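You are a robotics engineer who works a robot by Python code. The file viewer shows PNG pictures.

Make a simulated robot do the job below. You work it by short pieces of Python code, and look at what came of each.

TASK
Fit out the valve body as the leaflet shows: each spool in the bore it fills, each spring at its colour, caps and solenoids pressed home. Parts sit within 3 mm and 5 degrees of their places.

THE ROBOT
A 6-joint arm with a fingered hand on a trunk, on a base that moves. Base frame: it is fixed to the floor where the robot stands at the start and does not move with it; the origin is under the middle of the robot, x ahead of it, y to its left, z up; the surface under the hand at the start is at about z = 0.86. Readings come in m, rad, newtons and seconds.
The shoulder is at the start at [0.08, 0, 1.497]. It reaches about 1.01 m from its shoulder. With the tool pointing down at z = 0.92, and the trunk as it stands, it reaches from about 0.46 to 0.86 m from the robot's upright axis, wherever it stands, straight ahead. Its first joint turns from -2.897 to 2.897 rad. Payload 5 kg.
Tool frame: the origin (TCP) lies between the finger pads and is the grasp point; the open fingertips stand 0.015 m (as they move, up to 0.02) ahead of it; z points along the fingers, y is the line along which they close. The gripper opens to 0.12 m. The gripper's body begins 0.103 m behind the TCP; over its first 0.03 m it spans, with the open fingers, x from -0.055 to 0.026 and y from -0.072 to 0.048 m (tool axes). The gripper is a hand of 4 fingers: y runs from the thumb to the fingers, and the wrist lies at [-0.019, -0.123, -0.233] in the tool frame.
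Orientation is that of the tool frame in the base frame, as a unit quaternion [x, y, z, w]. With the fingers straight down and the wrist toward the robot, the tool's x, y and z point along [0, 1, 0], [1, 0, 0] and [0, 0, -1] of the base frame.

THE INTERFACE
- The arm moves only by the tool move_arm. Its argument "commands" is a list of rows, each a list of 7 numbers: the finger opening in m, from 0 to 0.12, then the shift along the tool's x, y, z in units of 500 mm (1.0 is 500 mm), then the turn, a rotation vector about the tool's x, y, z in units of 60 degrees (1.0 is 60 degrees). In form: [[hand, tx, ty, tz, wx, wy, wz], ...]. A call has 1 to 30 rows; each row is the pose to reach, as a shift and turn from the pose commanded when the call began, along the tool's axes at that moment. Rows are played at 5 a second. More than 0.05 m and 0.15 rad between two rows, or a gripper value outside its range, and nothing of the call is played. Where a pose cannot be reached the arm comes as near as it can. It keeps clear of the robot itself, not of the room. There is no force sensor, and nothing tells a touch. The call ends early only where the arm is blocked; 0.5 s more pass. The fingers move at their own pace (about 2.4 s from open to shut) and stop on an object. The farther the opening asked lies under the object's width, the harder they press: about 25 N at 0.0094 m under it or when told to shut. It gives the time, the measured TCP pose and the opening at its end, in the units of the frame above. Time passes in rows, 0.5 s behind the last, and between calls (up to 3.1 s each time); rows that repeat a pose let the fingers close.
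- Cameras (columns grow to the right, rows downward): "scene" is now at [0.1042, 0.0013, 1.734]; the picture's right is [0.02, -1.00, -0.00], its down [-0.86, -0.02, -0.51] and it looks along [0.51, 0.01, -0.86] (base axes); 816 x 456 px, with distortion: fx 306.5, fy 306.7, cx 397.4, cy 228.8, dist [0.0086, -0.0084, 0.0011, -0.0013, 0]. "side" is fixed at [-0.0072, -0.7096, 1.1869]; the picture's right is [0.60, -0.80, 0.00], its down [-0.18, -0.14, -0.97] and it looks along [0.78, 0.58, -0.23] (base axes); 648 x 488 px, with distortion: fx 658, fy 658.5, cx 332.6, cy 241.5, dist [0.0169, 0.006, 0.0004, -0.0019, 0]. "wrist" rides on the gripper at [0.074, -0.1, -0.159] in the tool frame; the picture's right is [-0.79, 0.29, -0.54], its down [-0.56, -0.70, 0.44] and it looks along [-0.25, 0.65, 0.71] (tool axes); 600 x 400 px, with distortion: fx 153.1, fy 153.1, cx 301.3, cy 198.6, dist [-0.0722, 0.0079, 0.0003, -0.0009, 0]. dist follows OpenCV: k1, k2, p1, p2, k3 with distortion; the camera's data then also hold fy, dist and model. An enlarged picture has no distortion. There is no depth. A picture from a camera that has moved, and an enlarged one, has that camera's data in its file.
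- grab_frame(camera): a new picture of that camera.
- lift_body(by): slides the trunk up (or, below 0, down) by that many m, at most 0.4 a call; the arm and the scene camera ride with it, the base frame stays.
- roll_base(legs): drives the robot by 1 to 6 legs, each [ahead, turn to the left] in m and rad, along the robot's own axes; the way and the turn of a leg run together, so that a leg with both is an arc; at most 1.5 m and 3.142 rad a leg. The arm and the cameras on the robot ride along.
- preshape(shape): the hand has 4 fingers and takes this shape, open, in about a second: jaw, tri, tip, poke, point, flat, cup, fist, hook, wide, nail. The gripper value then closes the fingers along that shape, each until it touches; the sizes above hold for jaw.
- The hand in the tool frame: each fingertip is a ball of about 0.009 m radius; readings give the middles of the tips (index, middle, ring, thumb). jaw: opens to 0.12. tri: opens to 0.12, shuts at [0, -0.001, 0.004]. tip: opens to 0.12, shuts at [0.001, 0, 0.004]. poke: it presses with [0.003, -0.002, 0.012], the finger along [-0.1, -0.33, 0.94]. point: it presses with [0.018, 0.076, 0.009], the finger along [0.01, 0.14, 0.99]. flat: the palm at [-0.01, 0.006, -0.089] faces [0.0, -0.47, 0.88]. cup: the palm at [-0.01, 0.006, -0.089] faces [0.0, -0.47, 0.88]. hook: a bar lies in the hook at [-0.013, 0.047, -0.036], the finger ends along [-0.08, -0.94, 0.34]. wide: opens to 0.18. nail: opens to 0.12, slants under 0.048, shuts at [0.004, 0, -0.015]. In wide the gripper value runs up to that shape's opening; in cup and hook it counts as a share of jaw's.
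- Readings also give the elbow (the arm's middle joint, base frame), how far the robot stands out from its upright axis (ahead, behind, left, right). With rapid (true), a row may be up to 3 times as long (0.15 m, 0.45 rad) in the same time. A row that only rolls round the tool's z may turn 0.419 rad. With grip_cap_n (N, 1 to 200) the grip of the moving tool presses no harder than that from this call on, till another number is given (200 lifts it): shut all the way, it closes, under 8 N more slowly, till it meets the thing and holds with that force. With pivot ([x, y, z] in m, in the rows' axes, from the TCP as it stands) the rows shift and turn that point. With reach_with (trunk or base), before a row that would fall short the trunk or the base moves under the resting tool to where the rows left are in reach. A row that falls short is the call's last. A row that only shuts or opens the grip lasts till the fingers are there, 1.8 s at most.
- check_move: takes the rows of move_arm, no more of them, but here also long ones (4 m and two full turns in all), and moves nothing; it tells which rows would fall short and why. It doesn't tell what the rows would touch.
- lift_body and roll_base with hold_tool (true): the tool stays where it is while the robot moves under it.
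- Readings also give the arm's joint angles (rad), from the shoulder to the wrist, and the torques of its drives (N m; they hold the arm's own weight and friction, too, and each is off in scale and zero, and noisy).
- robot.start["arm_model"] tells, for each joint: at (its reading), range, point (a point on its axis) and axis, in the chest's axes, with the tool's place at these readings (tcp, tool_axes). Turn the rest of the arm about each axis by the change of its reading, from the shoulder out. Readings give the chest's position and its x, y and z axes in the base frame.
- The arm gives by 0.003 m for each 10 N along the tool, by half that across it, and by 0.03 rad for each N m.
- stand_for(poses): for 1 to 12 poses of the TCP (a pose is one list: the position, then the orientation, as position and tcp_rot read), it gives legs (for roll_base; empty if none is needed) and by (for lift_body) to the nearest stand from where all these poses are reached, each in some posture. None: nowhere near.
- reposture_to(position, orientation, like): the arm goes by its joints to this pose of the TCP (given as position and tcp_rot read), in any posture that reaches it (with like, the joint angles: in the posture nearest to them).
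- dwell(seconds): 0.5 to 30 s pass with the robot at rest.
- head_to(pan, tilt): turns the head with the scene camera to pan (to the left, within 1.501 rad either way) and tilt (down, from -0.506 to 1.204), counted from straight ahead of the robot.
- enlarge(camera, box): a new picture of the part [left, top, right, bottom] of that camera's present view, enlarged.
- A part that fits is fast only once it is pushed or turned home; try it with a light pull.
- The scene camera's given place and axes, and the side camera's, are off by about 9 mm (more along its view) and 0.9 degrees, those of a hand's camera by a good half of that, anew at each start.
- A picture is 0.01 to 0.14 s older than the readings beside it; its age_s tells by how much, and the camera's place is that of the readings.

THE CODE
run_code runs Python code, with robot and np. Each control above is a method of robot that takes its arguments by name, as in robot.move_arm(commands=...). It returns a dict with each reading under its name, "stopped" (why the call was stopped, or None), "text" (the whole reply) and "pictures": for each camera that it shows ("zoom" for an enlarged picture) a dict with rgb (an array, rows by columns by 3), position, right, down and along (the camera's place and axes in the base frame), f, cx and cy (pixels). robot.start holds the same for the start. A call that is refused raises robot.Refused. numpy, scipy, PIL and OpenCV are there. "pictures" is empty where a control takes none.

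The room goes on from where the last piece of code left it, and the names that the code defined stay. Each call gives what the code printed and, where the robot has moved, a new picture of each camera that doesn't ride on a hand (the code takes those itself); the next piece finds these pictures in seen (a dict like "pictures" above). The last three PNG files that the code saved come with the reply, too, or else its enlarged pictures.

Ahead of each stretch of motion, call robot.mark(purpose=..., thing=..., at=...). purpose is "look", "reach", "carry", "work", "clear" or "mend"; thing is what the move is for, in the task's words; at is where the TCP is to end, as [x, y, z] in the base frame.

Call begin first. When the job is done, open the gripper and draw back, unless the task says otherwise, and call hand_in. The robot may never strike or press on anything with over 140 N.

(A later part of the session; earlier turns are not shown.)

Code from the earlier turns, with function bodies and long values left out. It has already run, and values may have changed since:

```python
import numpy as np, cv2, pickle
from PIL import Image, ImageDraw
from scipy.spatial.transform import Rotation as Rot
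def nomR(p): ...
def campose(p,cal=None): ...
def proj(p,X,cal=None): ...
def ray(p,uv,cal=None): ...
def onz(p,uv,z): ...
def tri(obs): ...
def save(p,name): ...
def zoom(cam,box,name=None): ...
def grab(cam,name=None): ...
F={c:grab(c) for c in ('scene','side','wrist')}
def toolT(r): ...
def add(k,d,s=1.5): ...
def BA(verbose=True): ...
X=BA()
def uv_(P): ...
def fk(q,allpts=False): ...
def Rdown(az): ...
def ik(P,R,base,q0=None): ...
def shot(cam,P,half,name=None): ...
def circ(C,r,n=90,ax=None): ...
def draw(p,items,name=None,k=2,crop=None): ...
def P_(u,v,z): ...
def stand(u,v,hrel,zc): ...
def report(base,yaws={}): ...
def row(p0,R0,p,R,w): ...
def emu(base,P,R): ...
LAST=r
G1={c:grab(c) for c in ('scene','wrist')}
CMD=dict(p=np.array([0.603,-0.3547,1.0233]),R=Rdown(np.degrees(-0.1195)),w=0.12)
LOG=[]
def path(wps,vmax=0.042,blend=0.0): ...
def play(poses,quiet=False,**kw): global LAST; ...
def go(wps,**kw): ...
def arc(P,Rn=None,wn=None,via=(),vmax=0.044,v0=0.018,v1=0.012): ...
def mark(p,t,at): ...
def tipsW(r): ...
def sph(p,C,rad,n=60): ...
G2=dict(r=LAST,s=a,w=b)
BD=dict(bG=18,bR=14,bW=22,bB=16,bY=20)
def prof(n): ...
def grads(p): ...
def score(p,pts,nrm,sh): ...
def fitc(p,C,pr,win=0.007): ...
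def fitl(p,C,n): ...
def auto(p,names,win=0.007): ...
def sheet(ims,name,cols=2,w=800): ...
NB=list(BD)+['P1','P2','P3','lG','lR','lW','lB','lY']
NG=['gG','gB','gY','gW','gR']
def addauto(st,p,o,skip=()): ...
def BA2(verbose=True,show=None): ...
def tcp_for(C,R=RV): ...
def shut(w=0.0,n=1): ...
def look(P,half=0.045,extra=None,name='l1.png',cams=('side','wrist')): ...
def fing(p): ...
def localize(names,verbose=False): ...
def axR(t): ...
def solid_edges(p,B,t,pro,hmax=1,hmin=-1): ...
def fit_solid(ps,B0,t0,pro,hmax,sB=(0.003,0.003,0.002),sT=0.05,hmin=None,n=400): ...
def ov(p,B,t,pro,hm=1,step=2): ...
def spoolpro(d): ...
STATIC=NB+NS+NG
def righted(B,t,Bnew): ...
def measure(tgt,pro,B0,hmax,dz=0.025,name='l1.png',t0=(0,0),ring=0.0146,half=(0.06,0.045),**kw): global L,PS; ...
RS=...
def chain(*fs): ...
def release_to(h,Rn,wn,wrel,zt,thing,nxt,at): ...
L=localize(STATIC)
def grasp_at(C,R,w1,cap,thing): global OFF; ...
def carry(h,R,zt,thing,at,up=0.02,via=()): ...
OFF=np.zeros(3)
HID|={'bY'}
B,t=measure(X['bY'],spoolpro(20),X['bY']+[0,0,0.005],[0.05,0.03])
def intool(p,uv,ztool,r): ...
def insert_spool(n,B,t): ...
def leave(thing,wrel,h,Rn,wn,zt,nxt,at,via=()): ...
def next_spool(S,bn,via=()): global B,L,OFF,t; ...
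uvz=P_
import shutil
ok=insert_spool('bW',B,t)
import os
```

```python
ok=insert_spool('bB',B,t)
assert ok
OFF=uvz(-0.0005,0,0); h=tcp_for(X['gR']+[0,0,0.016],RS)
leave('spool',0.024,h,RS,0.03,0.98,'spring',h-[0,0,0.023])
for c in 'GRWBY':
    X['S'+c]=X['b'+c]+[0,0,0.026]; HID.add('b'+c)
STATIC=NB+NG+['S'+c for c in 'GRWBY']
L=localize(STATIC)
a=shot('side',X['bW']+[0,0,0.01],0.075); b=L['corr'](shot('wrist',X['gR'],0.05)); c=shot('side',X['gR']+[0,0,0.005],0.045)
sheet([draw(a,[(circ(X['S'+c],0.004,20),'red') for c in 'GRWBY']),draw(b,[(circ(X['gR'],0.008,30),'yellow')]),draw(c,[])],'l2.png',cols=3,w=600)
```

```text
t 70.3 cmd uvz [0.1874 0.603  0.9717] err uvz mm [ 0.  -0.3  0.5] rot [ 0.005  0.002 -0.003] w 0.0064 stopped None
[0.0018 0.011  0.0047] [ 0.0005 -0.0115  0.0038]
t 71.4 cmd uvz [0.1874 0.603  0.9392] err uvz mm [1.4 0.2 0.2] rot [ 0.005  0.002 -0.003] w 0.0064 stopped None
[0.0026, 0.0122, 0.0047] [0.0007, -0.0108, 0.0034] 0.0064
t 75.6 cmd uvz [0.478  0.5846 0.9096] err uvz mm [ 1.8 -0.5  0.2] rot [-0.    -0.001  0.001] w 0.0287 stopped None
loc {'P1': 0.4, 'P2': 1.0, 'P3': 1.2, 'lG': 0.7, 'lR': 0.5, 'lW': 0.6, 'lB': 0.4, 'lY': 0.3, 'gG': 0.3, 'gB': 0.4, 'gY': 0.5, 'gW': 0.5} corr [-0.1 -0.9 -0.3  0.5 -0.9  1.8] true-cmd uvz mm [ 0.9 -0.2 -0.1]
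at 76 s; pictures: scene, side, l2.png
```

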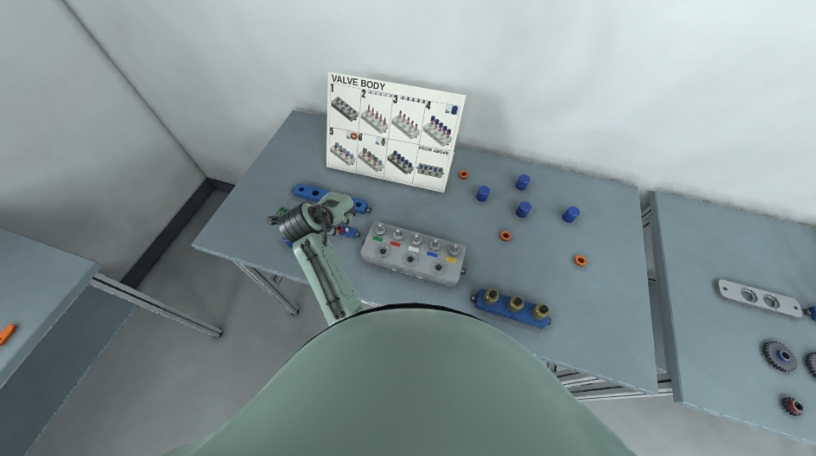

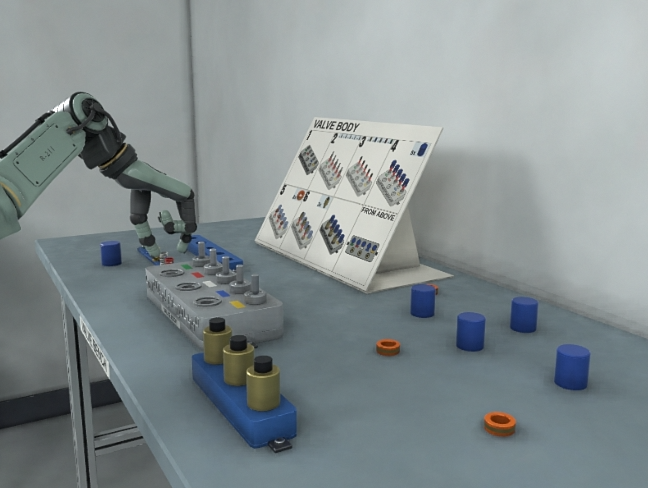

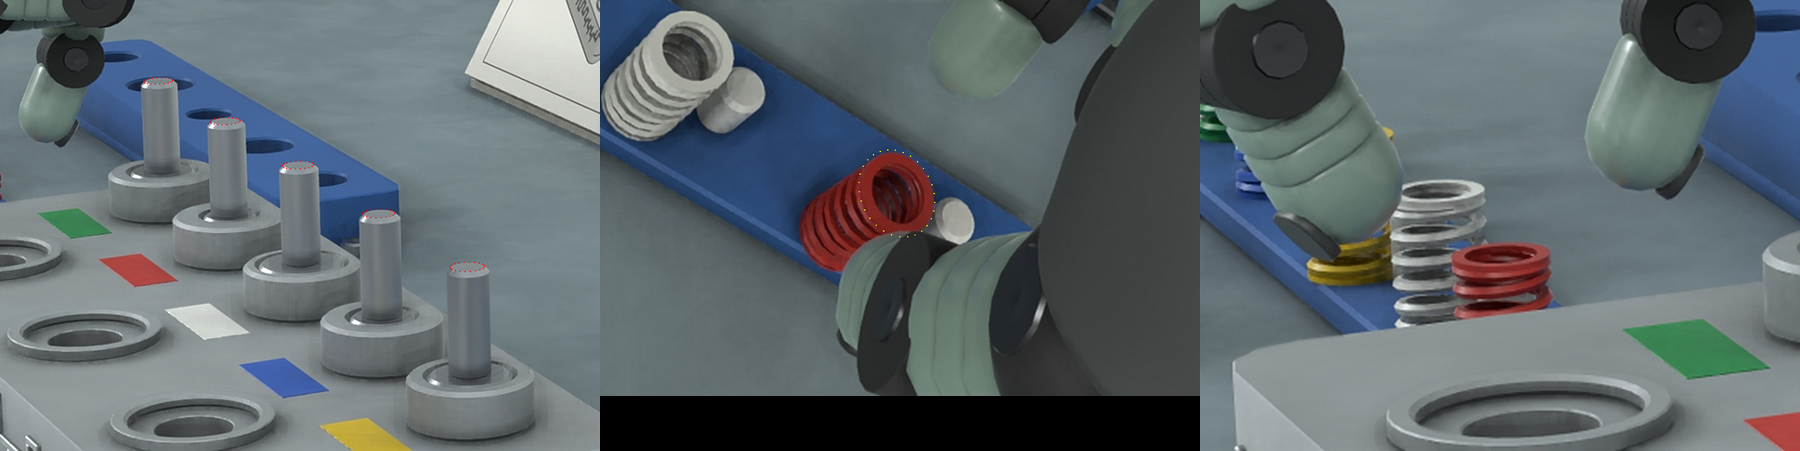

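```python
PIN=np.array([0.002,0.0005,0.004])
SPR=[(0,0.0072),(0.0005,0.0078),(0.0235,0.0078),(0.024,0.0076),(0.024,0.0056)]
HID.add('gR')
g=grasp_at(X['gR']-[0,0,0.007],RS,0.027,7,'spring')
a,b=look(X['gR']-[0,0,0.005],name='l2.png')
assert 0.010<LAST['width']<0.018
def spring_over(c):
    global OFF,B,t
    OFF=uvz(0.0005,-0.001,0); h=tcp_for(X['S'+c]+[0,0,0.017+0.005],RS)
    carry(h,RS,0.985,'spring',h-[0,0,0.031])
    HID.add('S'+c)
    B,t=measure(X['S'+c],SPR,X['S'+c]+[0,0,0.005],[1,1],dz=0.005,ring=0.004,half=(0.04,0.035),sB=(0.002,0.002,0.0015))
spring_over('R')
```

```text
t 78.1 cmd uvz [0.4765 0.5854 0.8868] err uvz mm [-0.1 -0.2  0.6] rot [-0.    -0.001  0.001] w 0.011 stopped None
[0.0027, 0.0126, 0.0052] [-0.0003, -0.0169, 0.0033] 0.011
t 80.5 cmd uvz [0.2974 0.6039 0.9698] err uvz mm [-1.5 -0.1 -0.1] rot [0.003 0.001 0.001] w 0.0109 stopped None
[0.0027, 0.0126, 0.0052] [-0.0003, -0.0169, 0.0033] 0.0109
loc {'P1': 0.9, 'P2': 0.5, 'P3': 0.4, 'lG': 0.1, 'lR': 0.9, 'lB': 0.1, 'lY': 0.4, 'gB': 0.7, 'gY': 0.4, 'gW': 0.8, 'SG': 0.7, 'SY': 0.4} corr [-0.9 -0.3 -0.8  0.6 -0.7  1.9] true-cmd uvz mm [-2.1 -0.8 -0.9]
foot-target uvz mm [-0.4 -1.4  4.9] lean uv deg [0.5 0. ] 0.502
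at 81 s; pictures: scene, side, l2.png, l1.png
```

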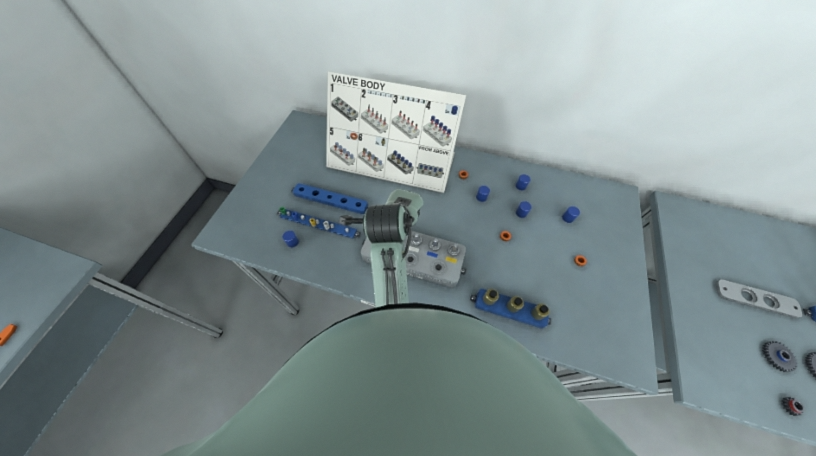

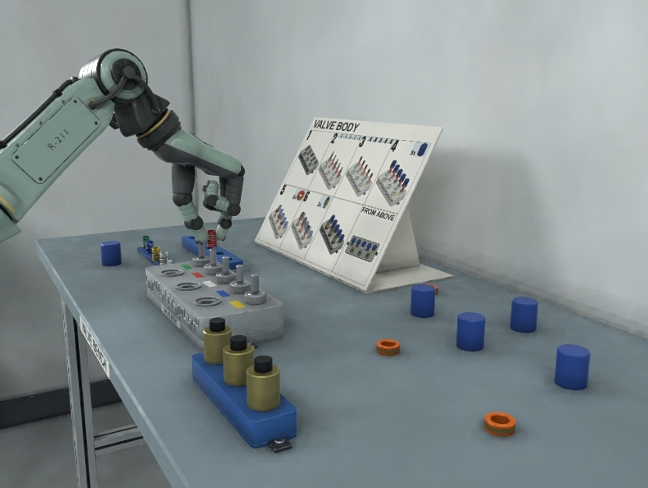

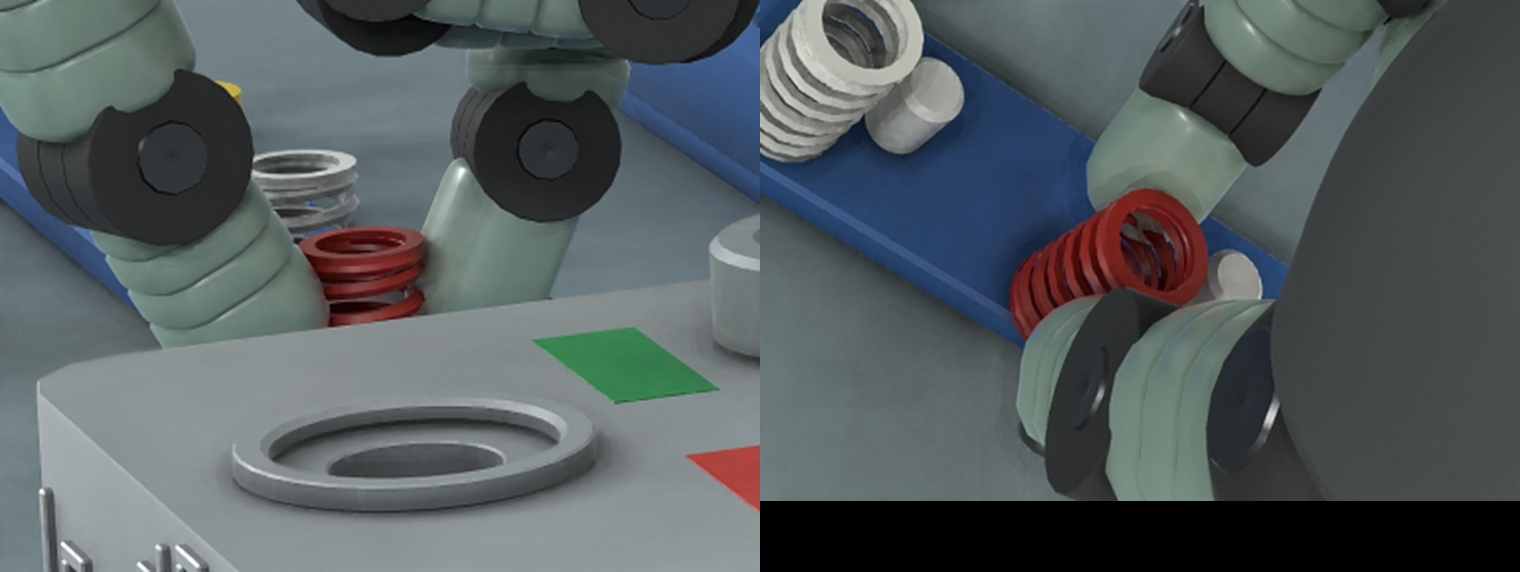

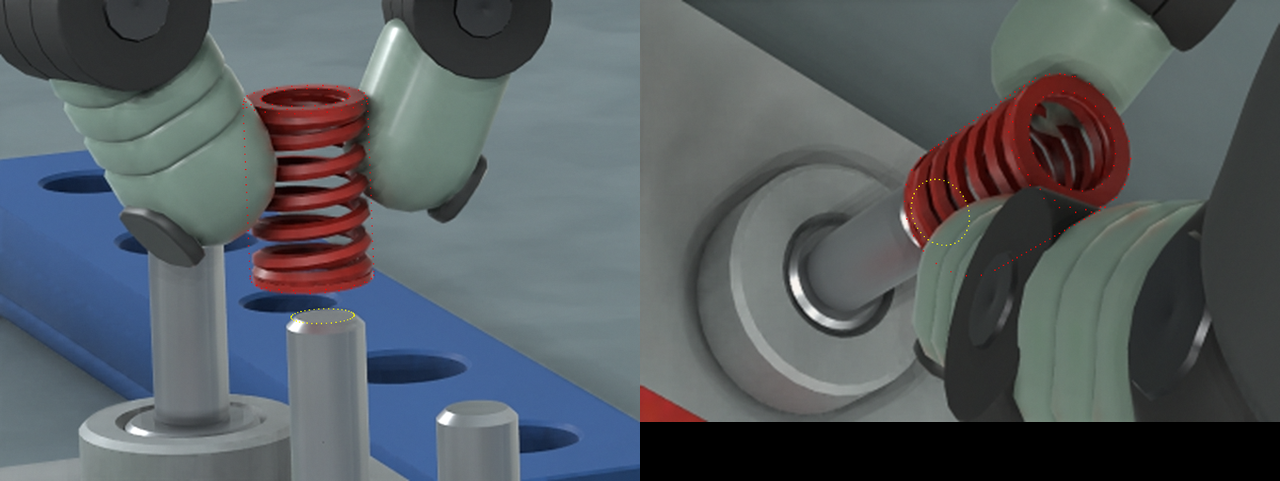

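```python
def ov(p,B,t,pro,hm=1,step=2,col='cyan'):
    P,_=solid_edges(p,B,t,pro,hm); return (B+P[::step]@axR(t).T,col)
def stem_top(c):
    pro=[(0,0.005),(0.025,0.005),(0.026,0.004)]
    Bs,ts,s=fit_solid(PS,X['b'+c],[0,0],pro,[1,0.02],sB=(0.0006,0.0006,0.0002),sT=0.008,n=100)
    top=Bs+axR(ts)@[0,0,0.026]; print('stem top - model',np.round(uv_(top-X['S'+c])*1000,1))
    sheet([draw(p,[ov(p,B,t,SPR),ov(p,Bs,ts,pro,col='yellow')]) for p in PS],'l1.png',w=700); return top
top=stem_top('R')
```

```text
stem top - model [-0.1  0.3 -0. ]
at 81 s; pictures: l1.png
```

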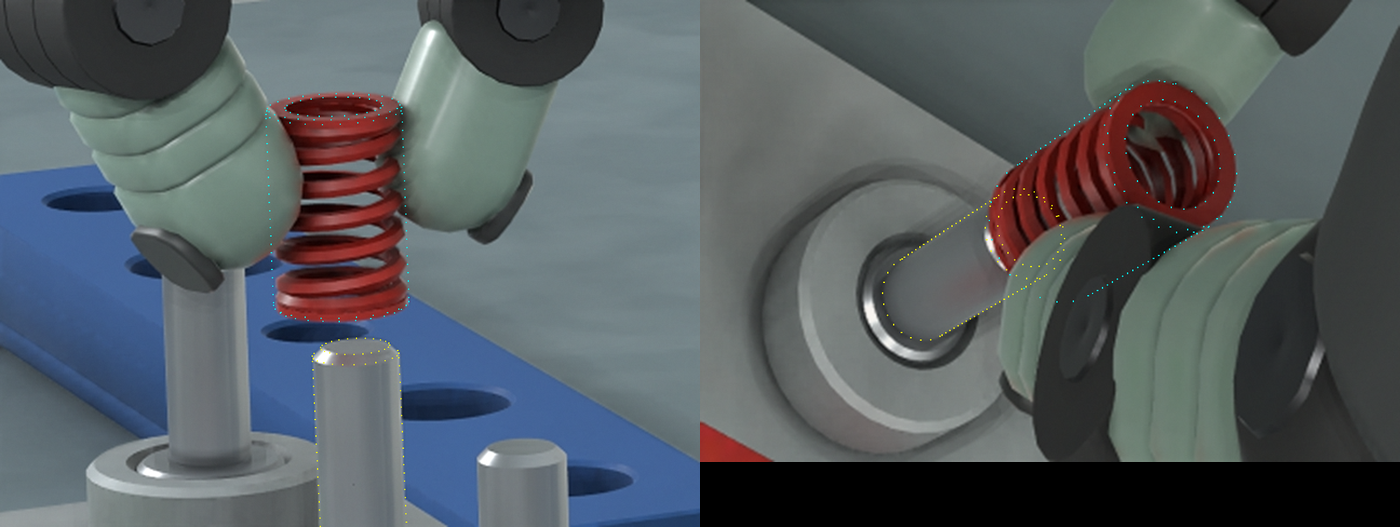

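```python
SPR=[(0,0.0072),(0.0005,0.0076),(0.0235,0.0076),(0.024,0.0075),(0.024,0.0055)]
def thread(c,tol=0.0006):
    global B,t
    top=stem_top(c)
    if np.linalg.norm((B-top)[:2])>tol or np.linalg.norm(t)>0.03:
        Pn,Rn=righted(B,t,top+[0,0,0.0018]); go([(Pn,Rn,None,0.005)])
        B,t=measure(X['S'+c],SPR,top+[0,0,0.0018],[1,1],dz=0.005,ring=0.004,half=(0.04,0.035),sB=(0.001,0.001,0.001),sT=0.02,n=150)
        print('off stem',np.round(uv_(B-top)*1000,1))
        if np.linalg.norm((B-top)[:2])>0.0012: return False
    Pn,Rn=righted(B,t*0,top+[0,0,0.0005]); w0=LAST['width']; f0=np.array(LAST['fingertips'])
    r=go([(Pn,Rn,None,0.003),(Pn-[0,0,0.007],None,None,0.0025)]); ft=np.array(r['fingertips']); print(ft[0],ft[3])
    Bn,tn,s=fit_solid([shot('side',top,0.04)],top-[0,0,0.0065],[0,0],SPR,[1],sB=(0.001,0.001,0.003),sT=0.05,n=150); print('entered',np.round(uv_(Bn-top)*1000,1),np.round(np.degrees(tn),1))
    ok=Bn[2]-top[2]<-0.004 and np.linalg.norm(tn)<0.12
    if ok:
        r=go([(Pn-[0,0,0.021],None,None,0.007),(Pn-[0,0,0.0255],None,None,0.005)]); print(r['fingertips'][0],r['fingertips'][3],r['width'])
    a=shot('side',X['b'+c]+[0,0,0.015],0.045,'l2.png'); return ok
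ok=thread('R')
```

```text
stem top - model [-0.1  0.3 -0. ]
t 81.0 cmd uvz [0.2976 0.6055 0.9666] err uvz mm [-1.1  0.2 -0.1] rot [ 0.004 -0.001 -0.001] w 0.0109 stopped None
loc {'P1': 1.0, 'P2': 0.9, 'P3': 0.5, 'lG': 0.2, 'lR': 0.6, 'lB': 0.2, 'lY': 0.2, 'gB': 1.2, 'gY': 0.9, 'gW': 0.9, 'SG': 0.5, 'SY': 0.4} corr [ 0.1 -0.4  2.  -0.8 -0.1  0.7] true-cmd uvz mm [-1.4  0.5  1.8]
foot-target uvz mm [0.3 0.4 1.9] lean uv deg [-0.3 -0.1] 0.505
off stem [0.3 0.1 1.9]
t 82.1 cmd uvz [0.2973 0.6054 0.9583] err uvz mm [ 1.3 -0.2  0.4] rot [ 0.004 -0.001 -0.001] w 0.0109 stopped None
[0.0027 0.0126 0.0052] [-0.0003 -0.0169  0.0033]
entered [-0.7 -0.3 -5.4] [-0.  1.]
t 83.1 cmd uvz [0.2973 0.6054 0.9398] err uvz mm [ 0.9 -0.8 -1.1] rot [ 0.004 -0.001 -0.001] w 0.0109 stopped None
[0.0027, 0.0126, 0.0052] [-0.0003, -0.0169, 0.0033] 0.0109
at 83 s; pictures: scene, side, l1.png, l2.png
```

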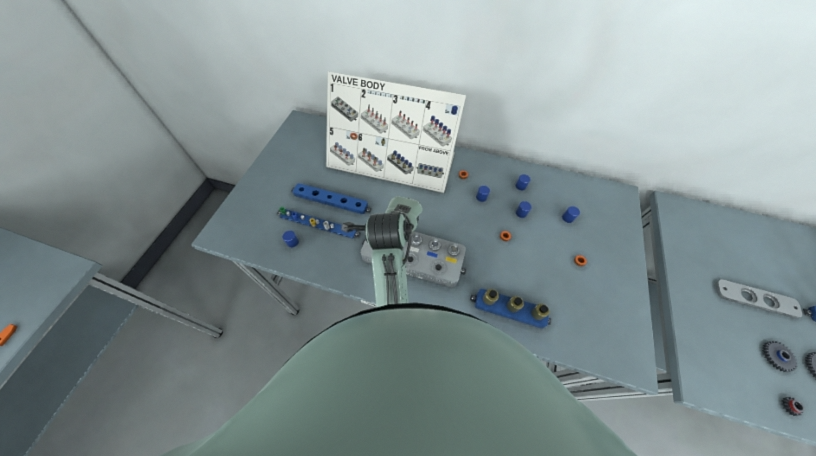

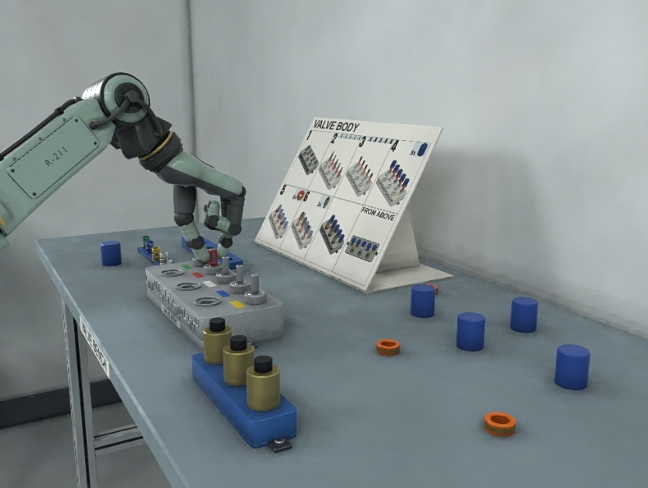

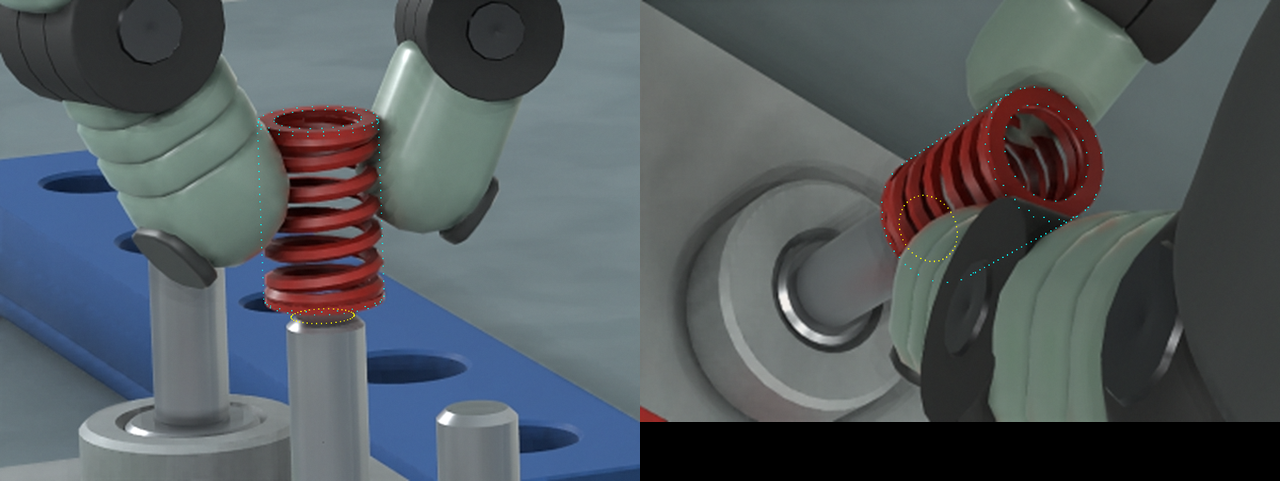

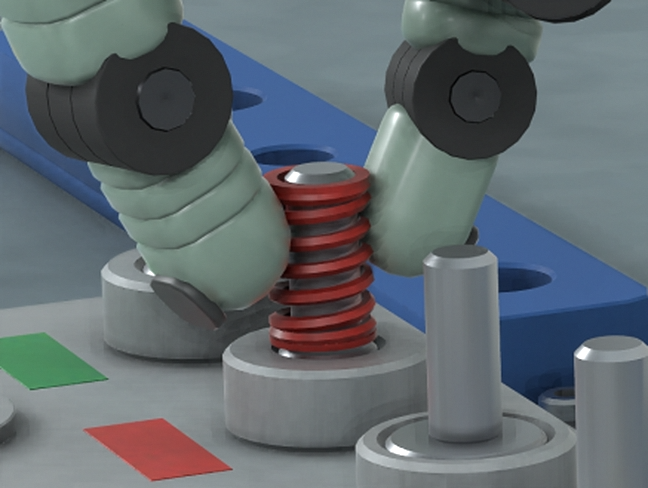

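```python
MNT=np.array([0.074,-0.1,-0.159])
RM=Rot.from_matrix(np.array([toolT(rr)[1].T@nomR(pp) for rr,pp in ((robot.start,F['wrist']),(G1['r'],G1['wrist']),(G2['r'],G2['wf']),(LAST,grab('wrist')))])).mean().as_matrix()
def toolfrom(p):
    R=(p['R0'] if 'R0' in p else nomR(p))@RM.T; return np.array(p['position'])-R@MNT,R
for rr,pp in ((robot.start,F['wrist']),(G1['r'],G1['wrist']),(G2['r'],G2['wf']),(G2['r'],G2['w']),(LAST,grab('wrist')),(LAST,grab('wrist'))):
    a,Rr=toolfrom(pp); print((a-toolT(rr)[0])*1000,Rot.from_matrix(Rr@toolT(rr)[1].T).as_rotvec()*1000)
pt,Rt=toolfrom(G2['w']); o,d=ray(G2['w'],(362.3,87.3)); o=Rt.T@(o-pt); d=Rt.T@d; print('index seen',(o+d*(0.0045-o[2])/d[2])*1000,'read',G2['r']['fingertips'][0])
pt,Rt=toolfrom(PS[1]); print('spring in tool',Rt.T@(B+[0,0,0.017]-pt)*1000, 'true-cmd',uv_(pt-LOG[-3][0])*1000)
_loc=localize
def localize(names):
    import io,contextlib
    with contextlib.redirect_stdout(io.StringIO()): L=_loc(names)
    L['true'],L['R']=toolfrom(L['corr'](L['obs'][0][1]))
    print('loc n',len(L['e']),'worst',np.round(L['e'].max(),1),'true-cmd uvz mm',np.round(uv_(L['true']-CMD['p'])*1000,1),'rot',np.round(uv_(Rot.from_matrix(L['R']@CMD['R'].T).as_rotvec())*1000,1))
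    return L
L=localize(STATIC)
E=np.array([uv_(np.array(l[2])-l[0]) for l in LOG])*1000; print(E.mean(0),E.std(0))
```

```text
[-2.2181 -0.7427  1.1249] [ 0.4789 -0.6028 -0.1879]
[-1.2856  0.9359  0.266 ] [-1.1976  0.6464 -1.6624]
[-2.7589 -1.3768  0.0821] [1.0211 0.9673 1.0523]
[-2.7589 -1.3768  0.0821] [1.0211 0.9673 1.0523]
[-2.2706 -0.2041  0.9343] [-0.2959 -1.1727  0.7992]
[-2.2706 -0.2041  0.9343] [-0.2959 -1.1727  0.7992]
index seen [ 2.5062 26.9812  4.5   ] read [0.0009, 0.0246, 0.0045]
spring in tool [ 3.6208 -0.0133  3.8919] true-cmd [-1.0758 -1.7317 -0.0781]
loc n 11 worst 0.8 true-cmd uvz mm [-0.2 -2.6 -0.2] rot [ 2.3 -0.3  0.9]
[ 0.4026 -0.0697  0.1396] [0.8816 0.7891 0.7019]
at 83 s; pictures: 590_zoom.png, 592_zoom.png, 594_zoom.png
```

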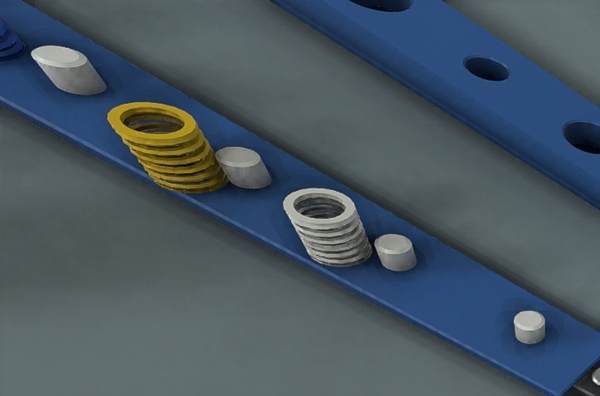

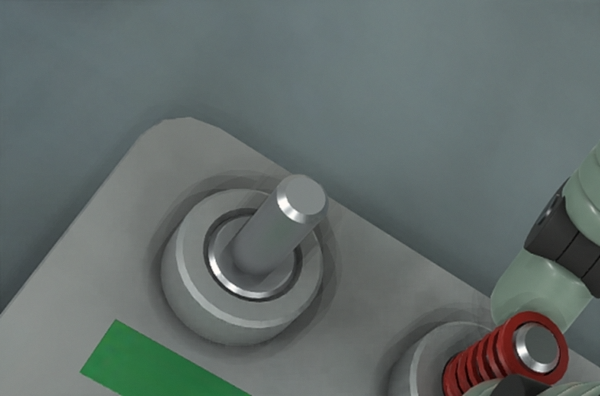

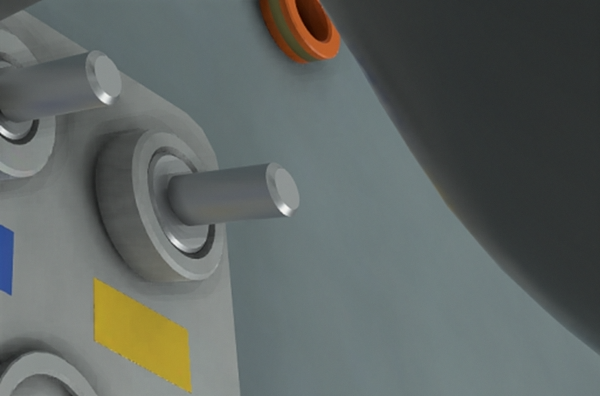

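```python
MNT=np.mean([toolT(rr)[1].T@(np.array(pp['position'])-toolT(rr)[0]) for rr,pp in ((robot.start,F['wrist']),(G1['r'],G1['wrist']),(G2['r'],G2['wf']),(LAST,grab('wrist')))],0); print(MNT)
PIN=np.array([0.0017,-0.0008,0.004])
def next_spring(c):
    global OFF,L,B,t
    n='g'+c; OFF=uvz(0.0004,-0.0003,0); h=tcp_for(X[n]+[0,0,0.016],RS)
    leave('spring',0.027,h,RS,0.029,0.975,'spring',h-[0,0,0.023])
    a0=shot('side',X['bW']+[0,0,0.01],0.075)
    L=localize(STATIC); HID.add(n)
    p=L['corr'](shot('wrist',X[n],0.04)); uv,s,sc=fitc(p,X[n],[(0,0.0055),(0,0.0076)],0.003); C=onz(p,uv,X[n][2]); print('spring - model',np.round(uv_(C-X[n])*1000,1))
    if np.linalg.norm(C-X[n])>0.002:
        draw(p,[(circ(C,0.0076,30),'cyan')],'l1.png'); raise RuntimeError('check')
    g=grasp_at((C+X[n])/2-[0,0,0.007],RS,0.026,7,'spring')
    b=shot('wrist',X[n]-[0,0,0.005],0.045); sheet([draw(a0,[]),draw(b,[])],'l2.png',w=560)
    assert 0.009<LAST['width']<0.018
    OFF=uvz(0.0004,-0.0005,0); h=tcp_for(X['S'+c]+[0,0,0.017+0.004],RS)
    carry(h,RS,0.985,'spring',h-[0,0,0.030])
    HID.add('S'+c)
    B,t=measure(X['S'+c],SPR,X['S'+c]+[0,0,0.004],[1,1],dz=0.005,ring=0.004,half=(0.04,0.035),sB=(0.002,0.002,0.0012))
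next_spring('W')
```

```text
[ 0.0732 -0.1019 -0.1596]
t 87.1 cmd uvz [0.5222 0.5892 0.9097] err uvz mm [-0.5 -0.2  0.1] rot [ 0.001  0.002 -0.004] w 0.0299 stopped None
loc n 11 worst 10.4 true-cmd uvz mm [ 0.4  0.8 -1.3] rot [ 0.5  2.1 -3.2]
spring - model [-0.5  0.4  0. ]
t 89.6 cmd uvz [0.522  0.5883 0.888 ] err uvz mm [ 0.7 -1.2  0.5] rot [-0.004  0.001 -0.002] w 0.0142 stopped None
[0.0019, 0.0131, 0.0052] [-0.0008, -0.0158, 0.0029] 0.0142
t 92.4 cmd uvz [0.244  0.6048 0.9689] err uvz mm [ 1.  -1.4 -0.1] rot [-0.001  0.004 -0.002] w 0.0121 stopped None
[0.0019, 0.0131, 0.0052] [-0.0008, -0.0158, 0.0029] 0.0121
loc n 9 worst 1.0 true-cmd uvz mm [ 0.4 -2.5 -1.2] rot [ 1.2  5.5 -1.6]
foot-target uvz mm [ 0.5 -1.8  2.3] lean uv deg [0.  1.7] 0.402
at 92 s; pictures: scene, side, l2.png, l1.png
```

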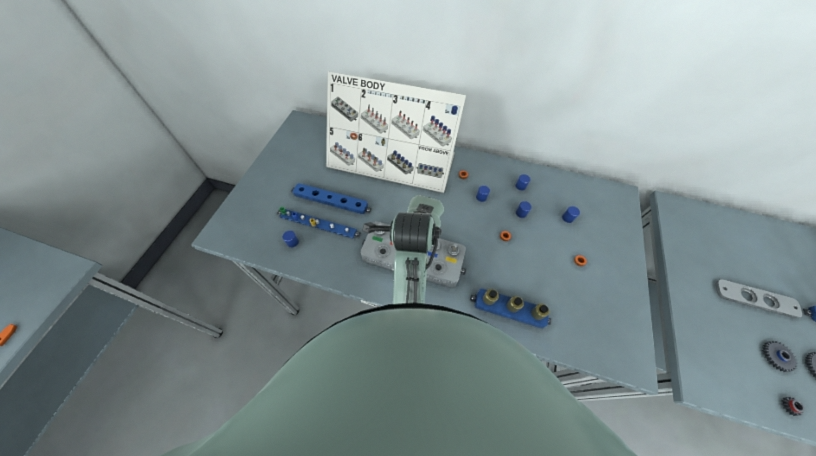

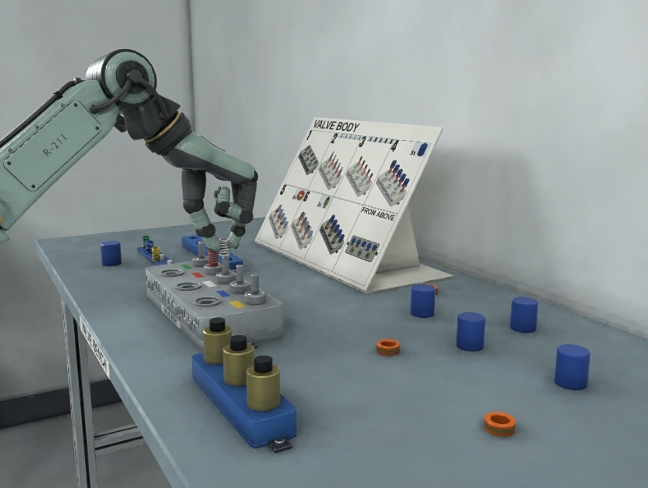

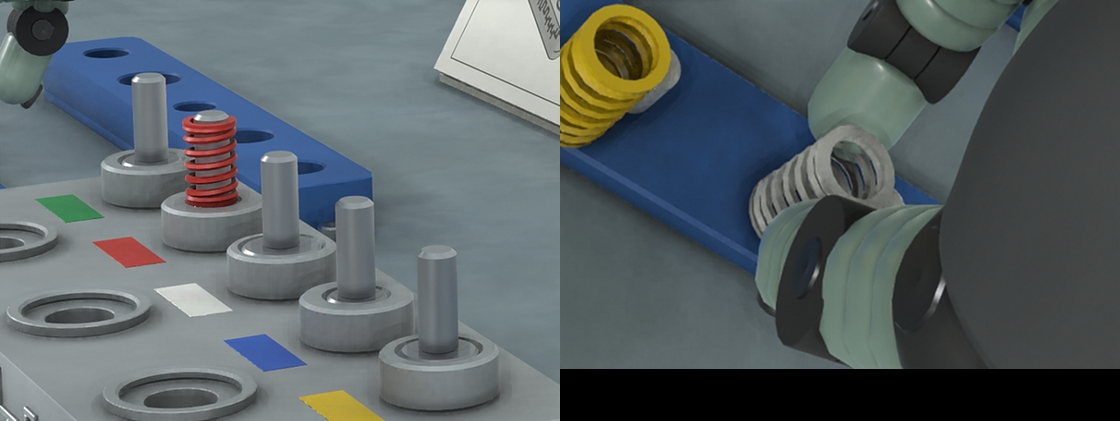

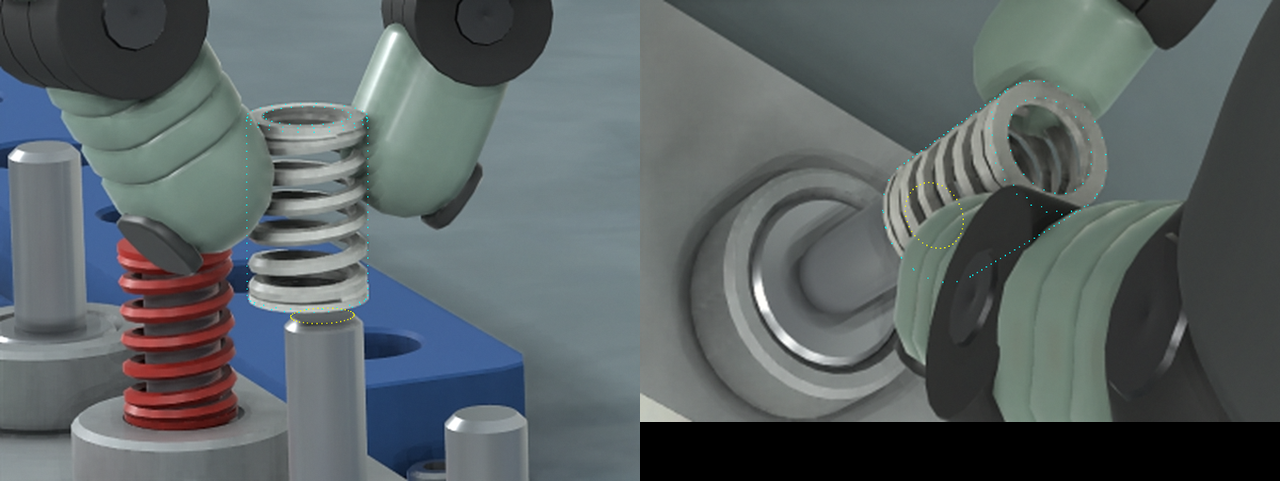

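```python
def thread(c,tol=0.0006):
    global B,t
    top=stem_top(c)
    if np.linalg.norm((B-top)[:2])>tol or np.linalg.norm(t)>0.04:
        Pn,Rn=righted(B,t,top+[0,0,0.0016]); go([(Pn,Rn,None,0.005)])
        B,t=measure(X['S'+c],SPR,top+[0,0,0.0016],[1,1],dz=0.005,ring=0.004,half=(0.04,0.035),sB=(0.001,0.001,0.001),sT=0.02,n=150)
        print('off stem',np.round(uv_(B-top)*1000,1))
        if np.linalg.norm((B-top)[:2])>0.0012: return False
    Pn,Rn=righted(B,t*0,top+[0,0,0.0005])
    r=go([(Pn,Rn,None,0.003),(Pn-[0,0,0.007],None,None,0.0025)]); ft=np.array(r['fingertips']); print(ft[0],ft[3])
    Bn,tn,s=fit_solid([shot('side',top,0.04)],top-[0,0,0.006],[0,0],SPR,[1],sB=(0.001,0.001,0.003),sT=0.05,n=150); print('entered',np.round(uv_(Bn-top)*1000,1),np.round(np.degrees(tn),1))
    ok=Bn[2]-top[2]<-0.004 and np.linalg.norm(tn)<0.12
    if ok:
        r=go([(Pn-[0,0,0.021],None,None,0.007),(Pn-[0,0,0.0265],None,None,0.006)]); print(r['fingertips'][0],r['fingertips'][3],r['width'])
    if not ok: shot('side',X['b'+c]+[0,0,0.015],0.045,'l2.png')
    return ok
ok=thread('W')
if ok: next_spring('Y')
```

```text
stem top - model [ 0.3  0.2 -0.4]
t 92.9 cmd uvz [0.2438 0.6061 0.9679] err uvz mm [-0.3 -3.4 -1.4] rot [ 0.003  0.    -0.001] w 0.0121 stopped None
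loc n 8 worst 1.0 true-cmd uvz mm [ 1.2 -2.2 -1.5] rot [ 3.2  2.7 -1.3]
foot-target uvz mm [1.  0.6 1.1] lean uv deg [ 0.2 -0.1] 0.405
off stem [0.7 0.3 1.5]
t 94.0 cmd uvz [0.2431 0.6057 0.9599] err uvz mm [ 0.1 -1.8 -0.6] rot [ 0.003  0.001 -0.004] w 0.0121 stopped None
[0.0019 0.0131 0.0052] [-0.0008 -0.0158  0.0029]
entered [-0.1  0.7 -5.1] [ 0.4 -3.1]
t 94.9 cmd uvz [0.2431 0.6057 0.9404] err uvz mm [ 0.1 -1.6  0.9] rot [ 0.003  0.001 -0.004] w 0.0119 stopped None
[0.0019, 0.0131, 0.0052] [0.0001, -0.0159, 0.0026] 0.0119
t 99.5 cmd uvz [0.5666 0.5868 0.9097] err uvz mm [ 0.6 -1.6  2.7] rot [ 0.003  0.001 -0.002] w 0.0287 stopped None
loc n 10 worst 5.8 true-cmd uvz mm [-1.   1.3  1.7] rot [-0.8  4.6 -5.7]
spring - model [-1.   1.6  0. ]
t 102.0 cmd uvz [0.5675 0.586  0.8851] err uvz mm [1.5 0.7 0. ] rot [ 0.002  0.003 -0.002] w 0.0109 stopped None
[0.0032, 0.0135, 0.0049] [-0.0003, -0.0151, 0.0036] 0.0109
t 105.6 cmd uvz [0.1362 0.6052 0.9689] err uvz mm [-0.8 -0.6  0.9] rot [0.    0.006 0.001] w 0.0097 stopped None
[0.0032, 0.0135, 0.0049] [0.0011, -0.0168, 0.0043] 0.0097
loc n 10 worst 0.6 true-cmd uvz mm [ 0.8 -0.4  0.3] rot [ 0.8  5.2 -1.4]
foot-target uvz mm [0.1 0.7 6.4] lean uv deg [-0.5  0.3] 0.465
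at 106 s; pictures: scene, side, l2.png, l1.png
```

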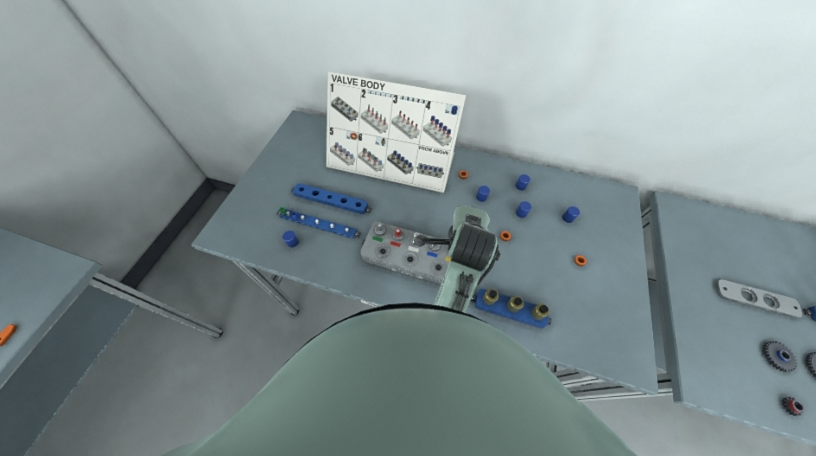

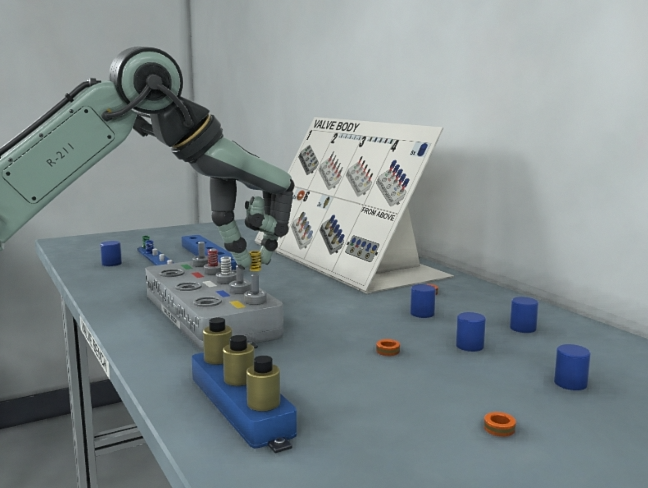

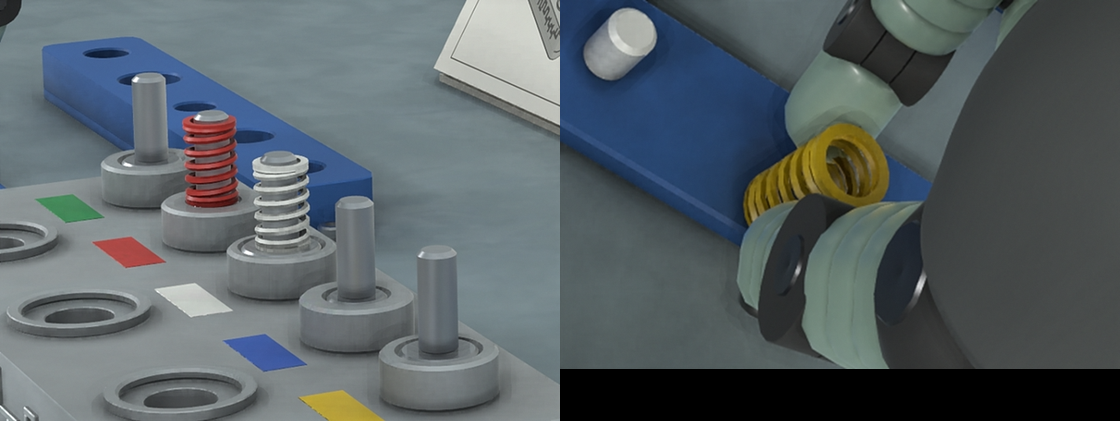

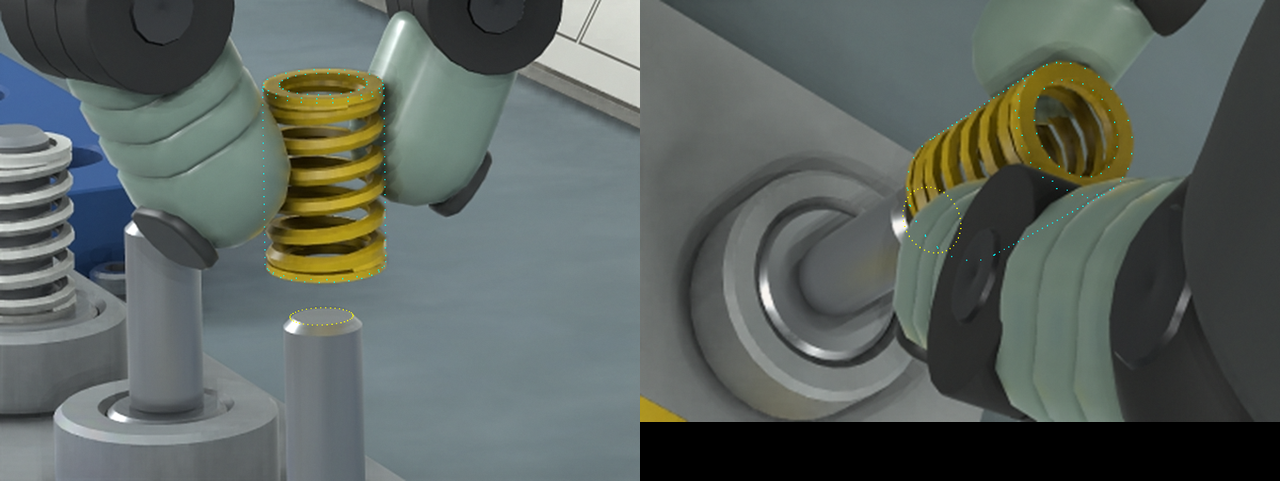

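```python
def cmdpic(p):
    q={k:v for k,v in p.items() if k not in('gx','gy')}; Rt=Rot.from_matrix([toolfrom(p)[1],CMD['R']]).mean(weights=[3,1]).as_matrix()
    q['position']=CMD['p']+Rt@MNT; q['R0']=Rt@RM; return q
def sight(n,pr,half=0.04,win=0.004):
    global L
    p=cmdpic(shot('wrist',X[n],half)); uv,s,sc=fitc(p,X[n],pr,win); C=onz(p,uv,X[n][2]); print(n,'seen - model',np.round(uv_(C-X[n])*1000,1),round(float(s),3))
    L=dict(true=CMD['p'].copy()); im=draw(p,[(circ(C+[0,0,dz],r,30),'cyan') for dz,r in pr])
    if np.linalg.norm(C-X[n])>0.0035: im.save('l1.png'); raise RuntimeError('check')
    return 0.7*C+0.3*X[n],im
def next_spring(c):
    global OFF,L,B,t
    n='g'+c; OFF=uvz(0.0004,-0.0003,0); h=tcp_for(X[n]+[0,0,0.016],RS)
    leave('spring',0.027,h,RS,0.029,0.975,'spring',h-[0,0,0.023])
    a0=shot('side',X['bW']+[0,0,0.01],0.075); HID.add(n)
    C,im=sight(n,[(0,0.0055),(0,0.0076)])
    g=grasp_at(C-[0,0,0.007],RS,0.026,7,'spring')
    sheet([draw(a0,[]),im],'l2.png',w=560)
    assert 0.009<LAST['width']<0.018
    OFF=uvz(0.0004,-0.0005,0); h=tcp_for(X['S'+c]+[0,0,0.017+0.004],RS)
    carry(h,RS,0.985,'spring',h-[0,0,0.030])
    HID.add('S'+c)
    B,t=measure(X['S'+c],SPR,X['S'+c]+[0,0,0.004],[1,1],dz=0.005,ring=0.004,half=(0.04,0.035),sB=(0.002,0.002,0.0012))
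ok=thread('Y',tol=0.0008)
if ok: next_spring('B')
```

```text
stem top - model [ 0.1  0.1 -0.1]
t 107.1 cmd uvz [0.1362 0.6046 0.9559] err uvz mm [ 0.2 -0.1  0.2] rot [-0.001  0.004 -0.004] w 0.0097 stopped None
[0.0032 0.0135 0.0049] [ 0.0011 -0.0168  0.0043]
entered [-0.8  0.1 -6.3] [-0.4 -0.4]
t 108.1 cmd uvz [0.1362 0.6046 0.9364] err uvz mm [ 0.1 -1.   0.6] rot [-0.001  0.004 -0.004] w 0.0097 stopped None
[0.0032, 0.0135, 0.0049] [0.0011, -0.0168, 0.0043] 0.0097
t 113.6 cmd uvz [0.6297 0.5913 0.9097] err uvz mm [ 2.4 -0.3  1. ] rot [ 0.001  0.002 -0.004] w 0.0267 stopped None
gB seen - model [-2.2 -0.2  0. ] 0.215
t 115.5 cmd uvz [0.6285 0.5908 0.8867] err uvz mm [1.  0.2 1.5] rot [-0.001  0.004 -0.004] w 0.01 stopped None
[0.0015, 0.0126, 0.0052] [0.0003, -0.0164, 0.004] 0.01
t 119.2 cmd uvz [0.1901 0.605  0.9689] err uvz mm [ 1.  -3.8 -0.7] rot [-0.001  0.001 -0.002] w 0.0108 stopped None
[0.0015, 0.0126, 0.0052] [-0.0003, -0.0159, 0.0035] 0.0108
loc n 7 worst 1.2 true-cmd uvz mm [ 1.2 -2.6 -1.1] rot [ 0.9  1.9 -1.7]
foot-target uvz mm [ 2.7 -1.9  3. ] lean uv deg [ 0.2 -0.2] 0.43
at 119 s; pictures: scene, side, l2.png, l1.png
```

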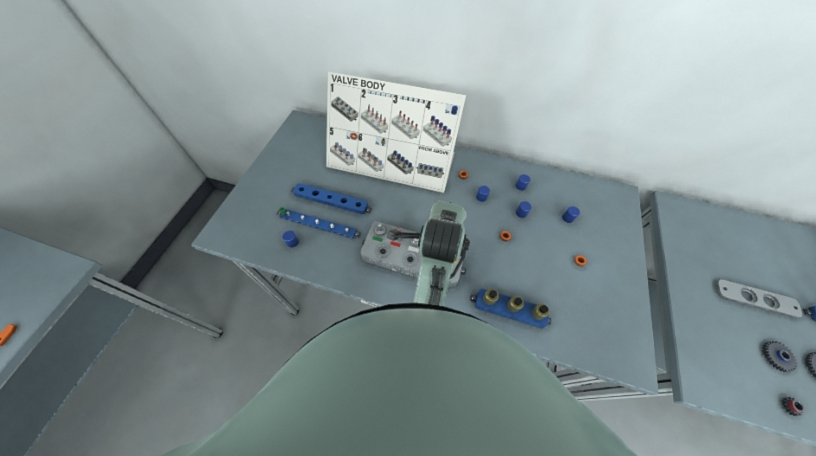

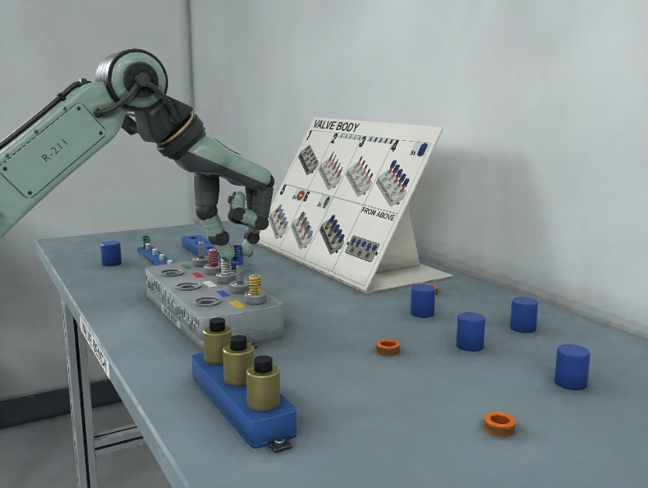

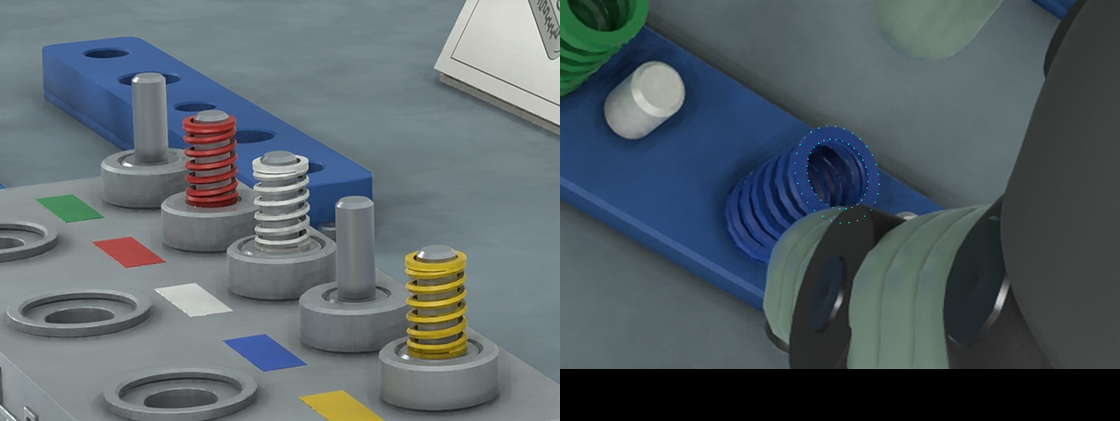

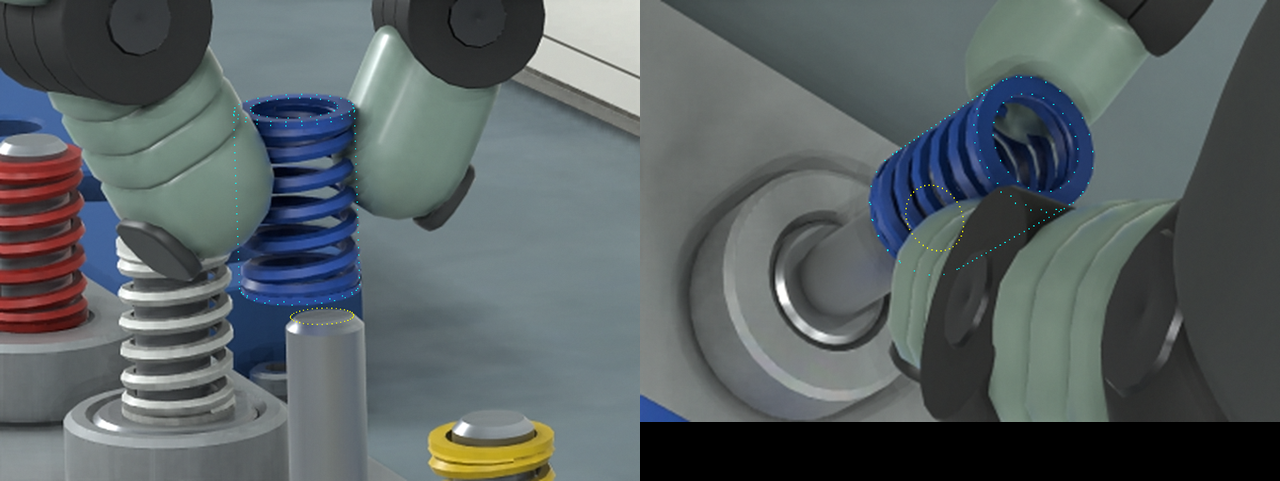

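```python
ok=thread('B',tol=0.0008)
if ok: next_spring('G')
```

```text
stem top - model [-0.1  0.3 -0.2]
t 120.0 cmd uvz [0.1872 0.6072 0.9673] err uvz mm [ 0.3 -1.4 -0.7] rot [-0.003 -0.005  0.001] w 0.0108 stopped None
loc n 8 worst 1.0 true-cmd uvz mm [ 0.9 -1.6 -0.8] rot [-4.1 -5.1 -0.8]
foot-target uvz mm [-0.6  1.5  1.6] lean uv deg [ 0.3 -0.3] 0.44
off stem [-0.6  1.1  1.8]
at 120 s; pictures: scene, side, l1.png
```

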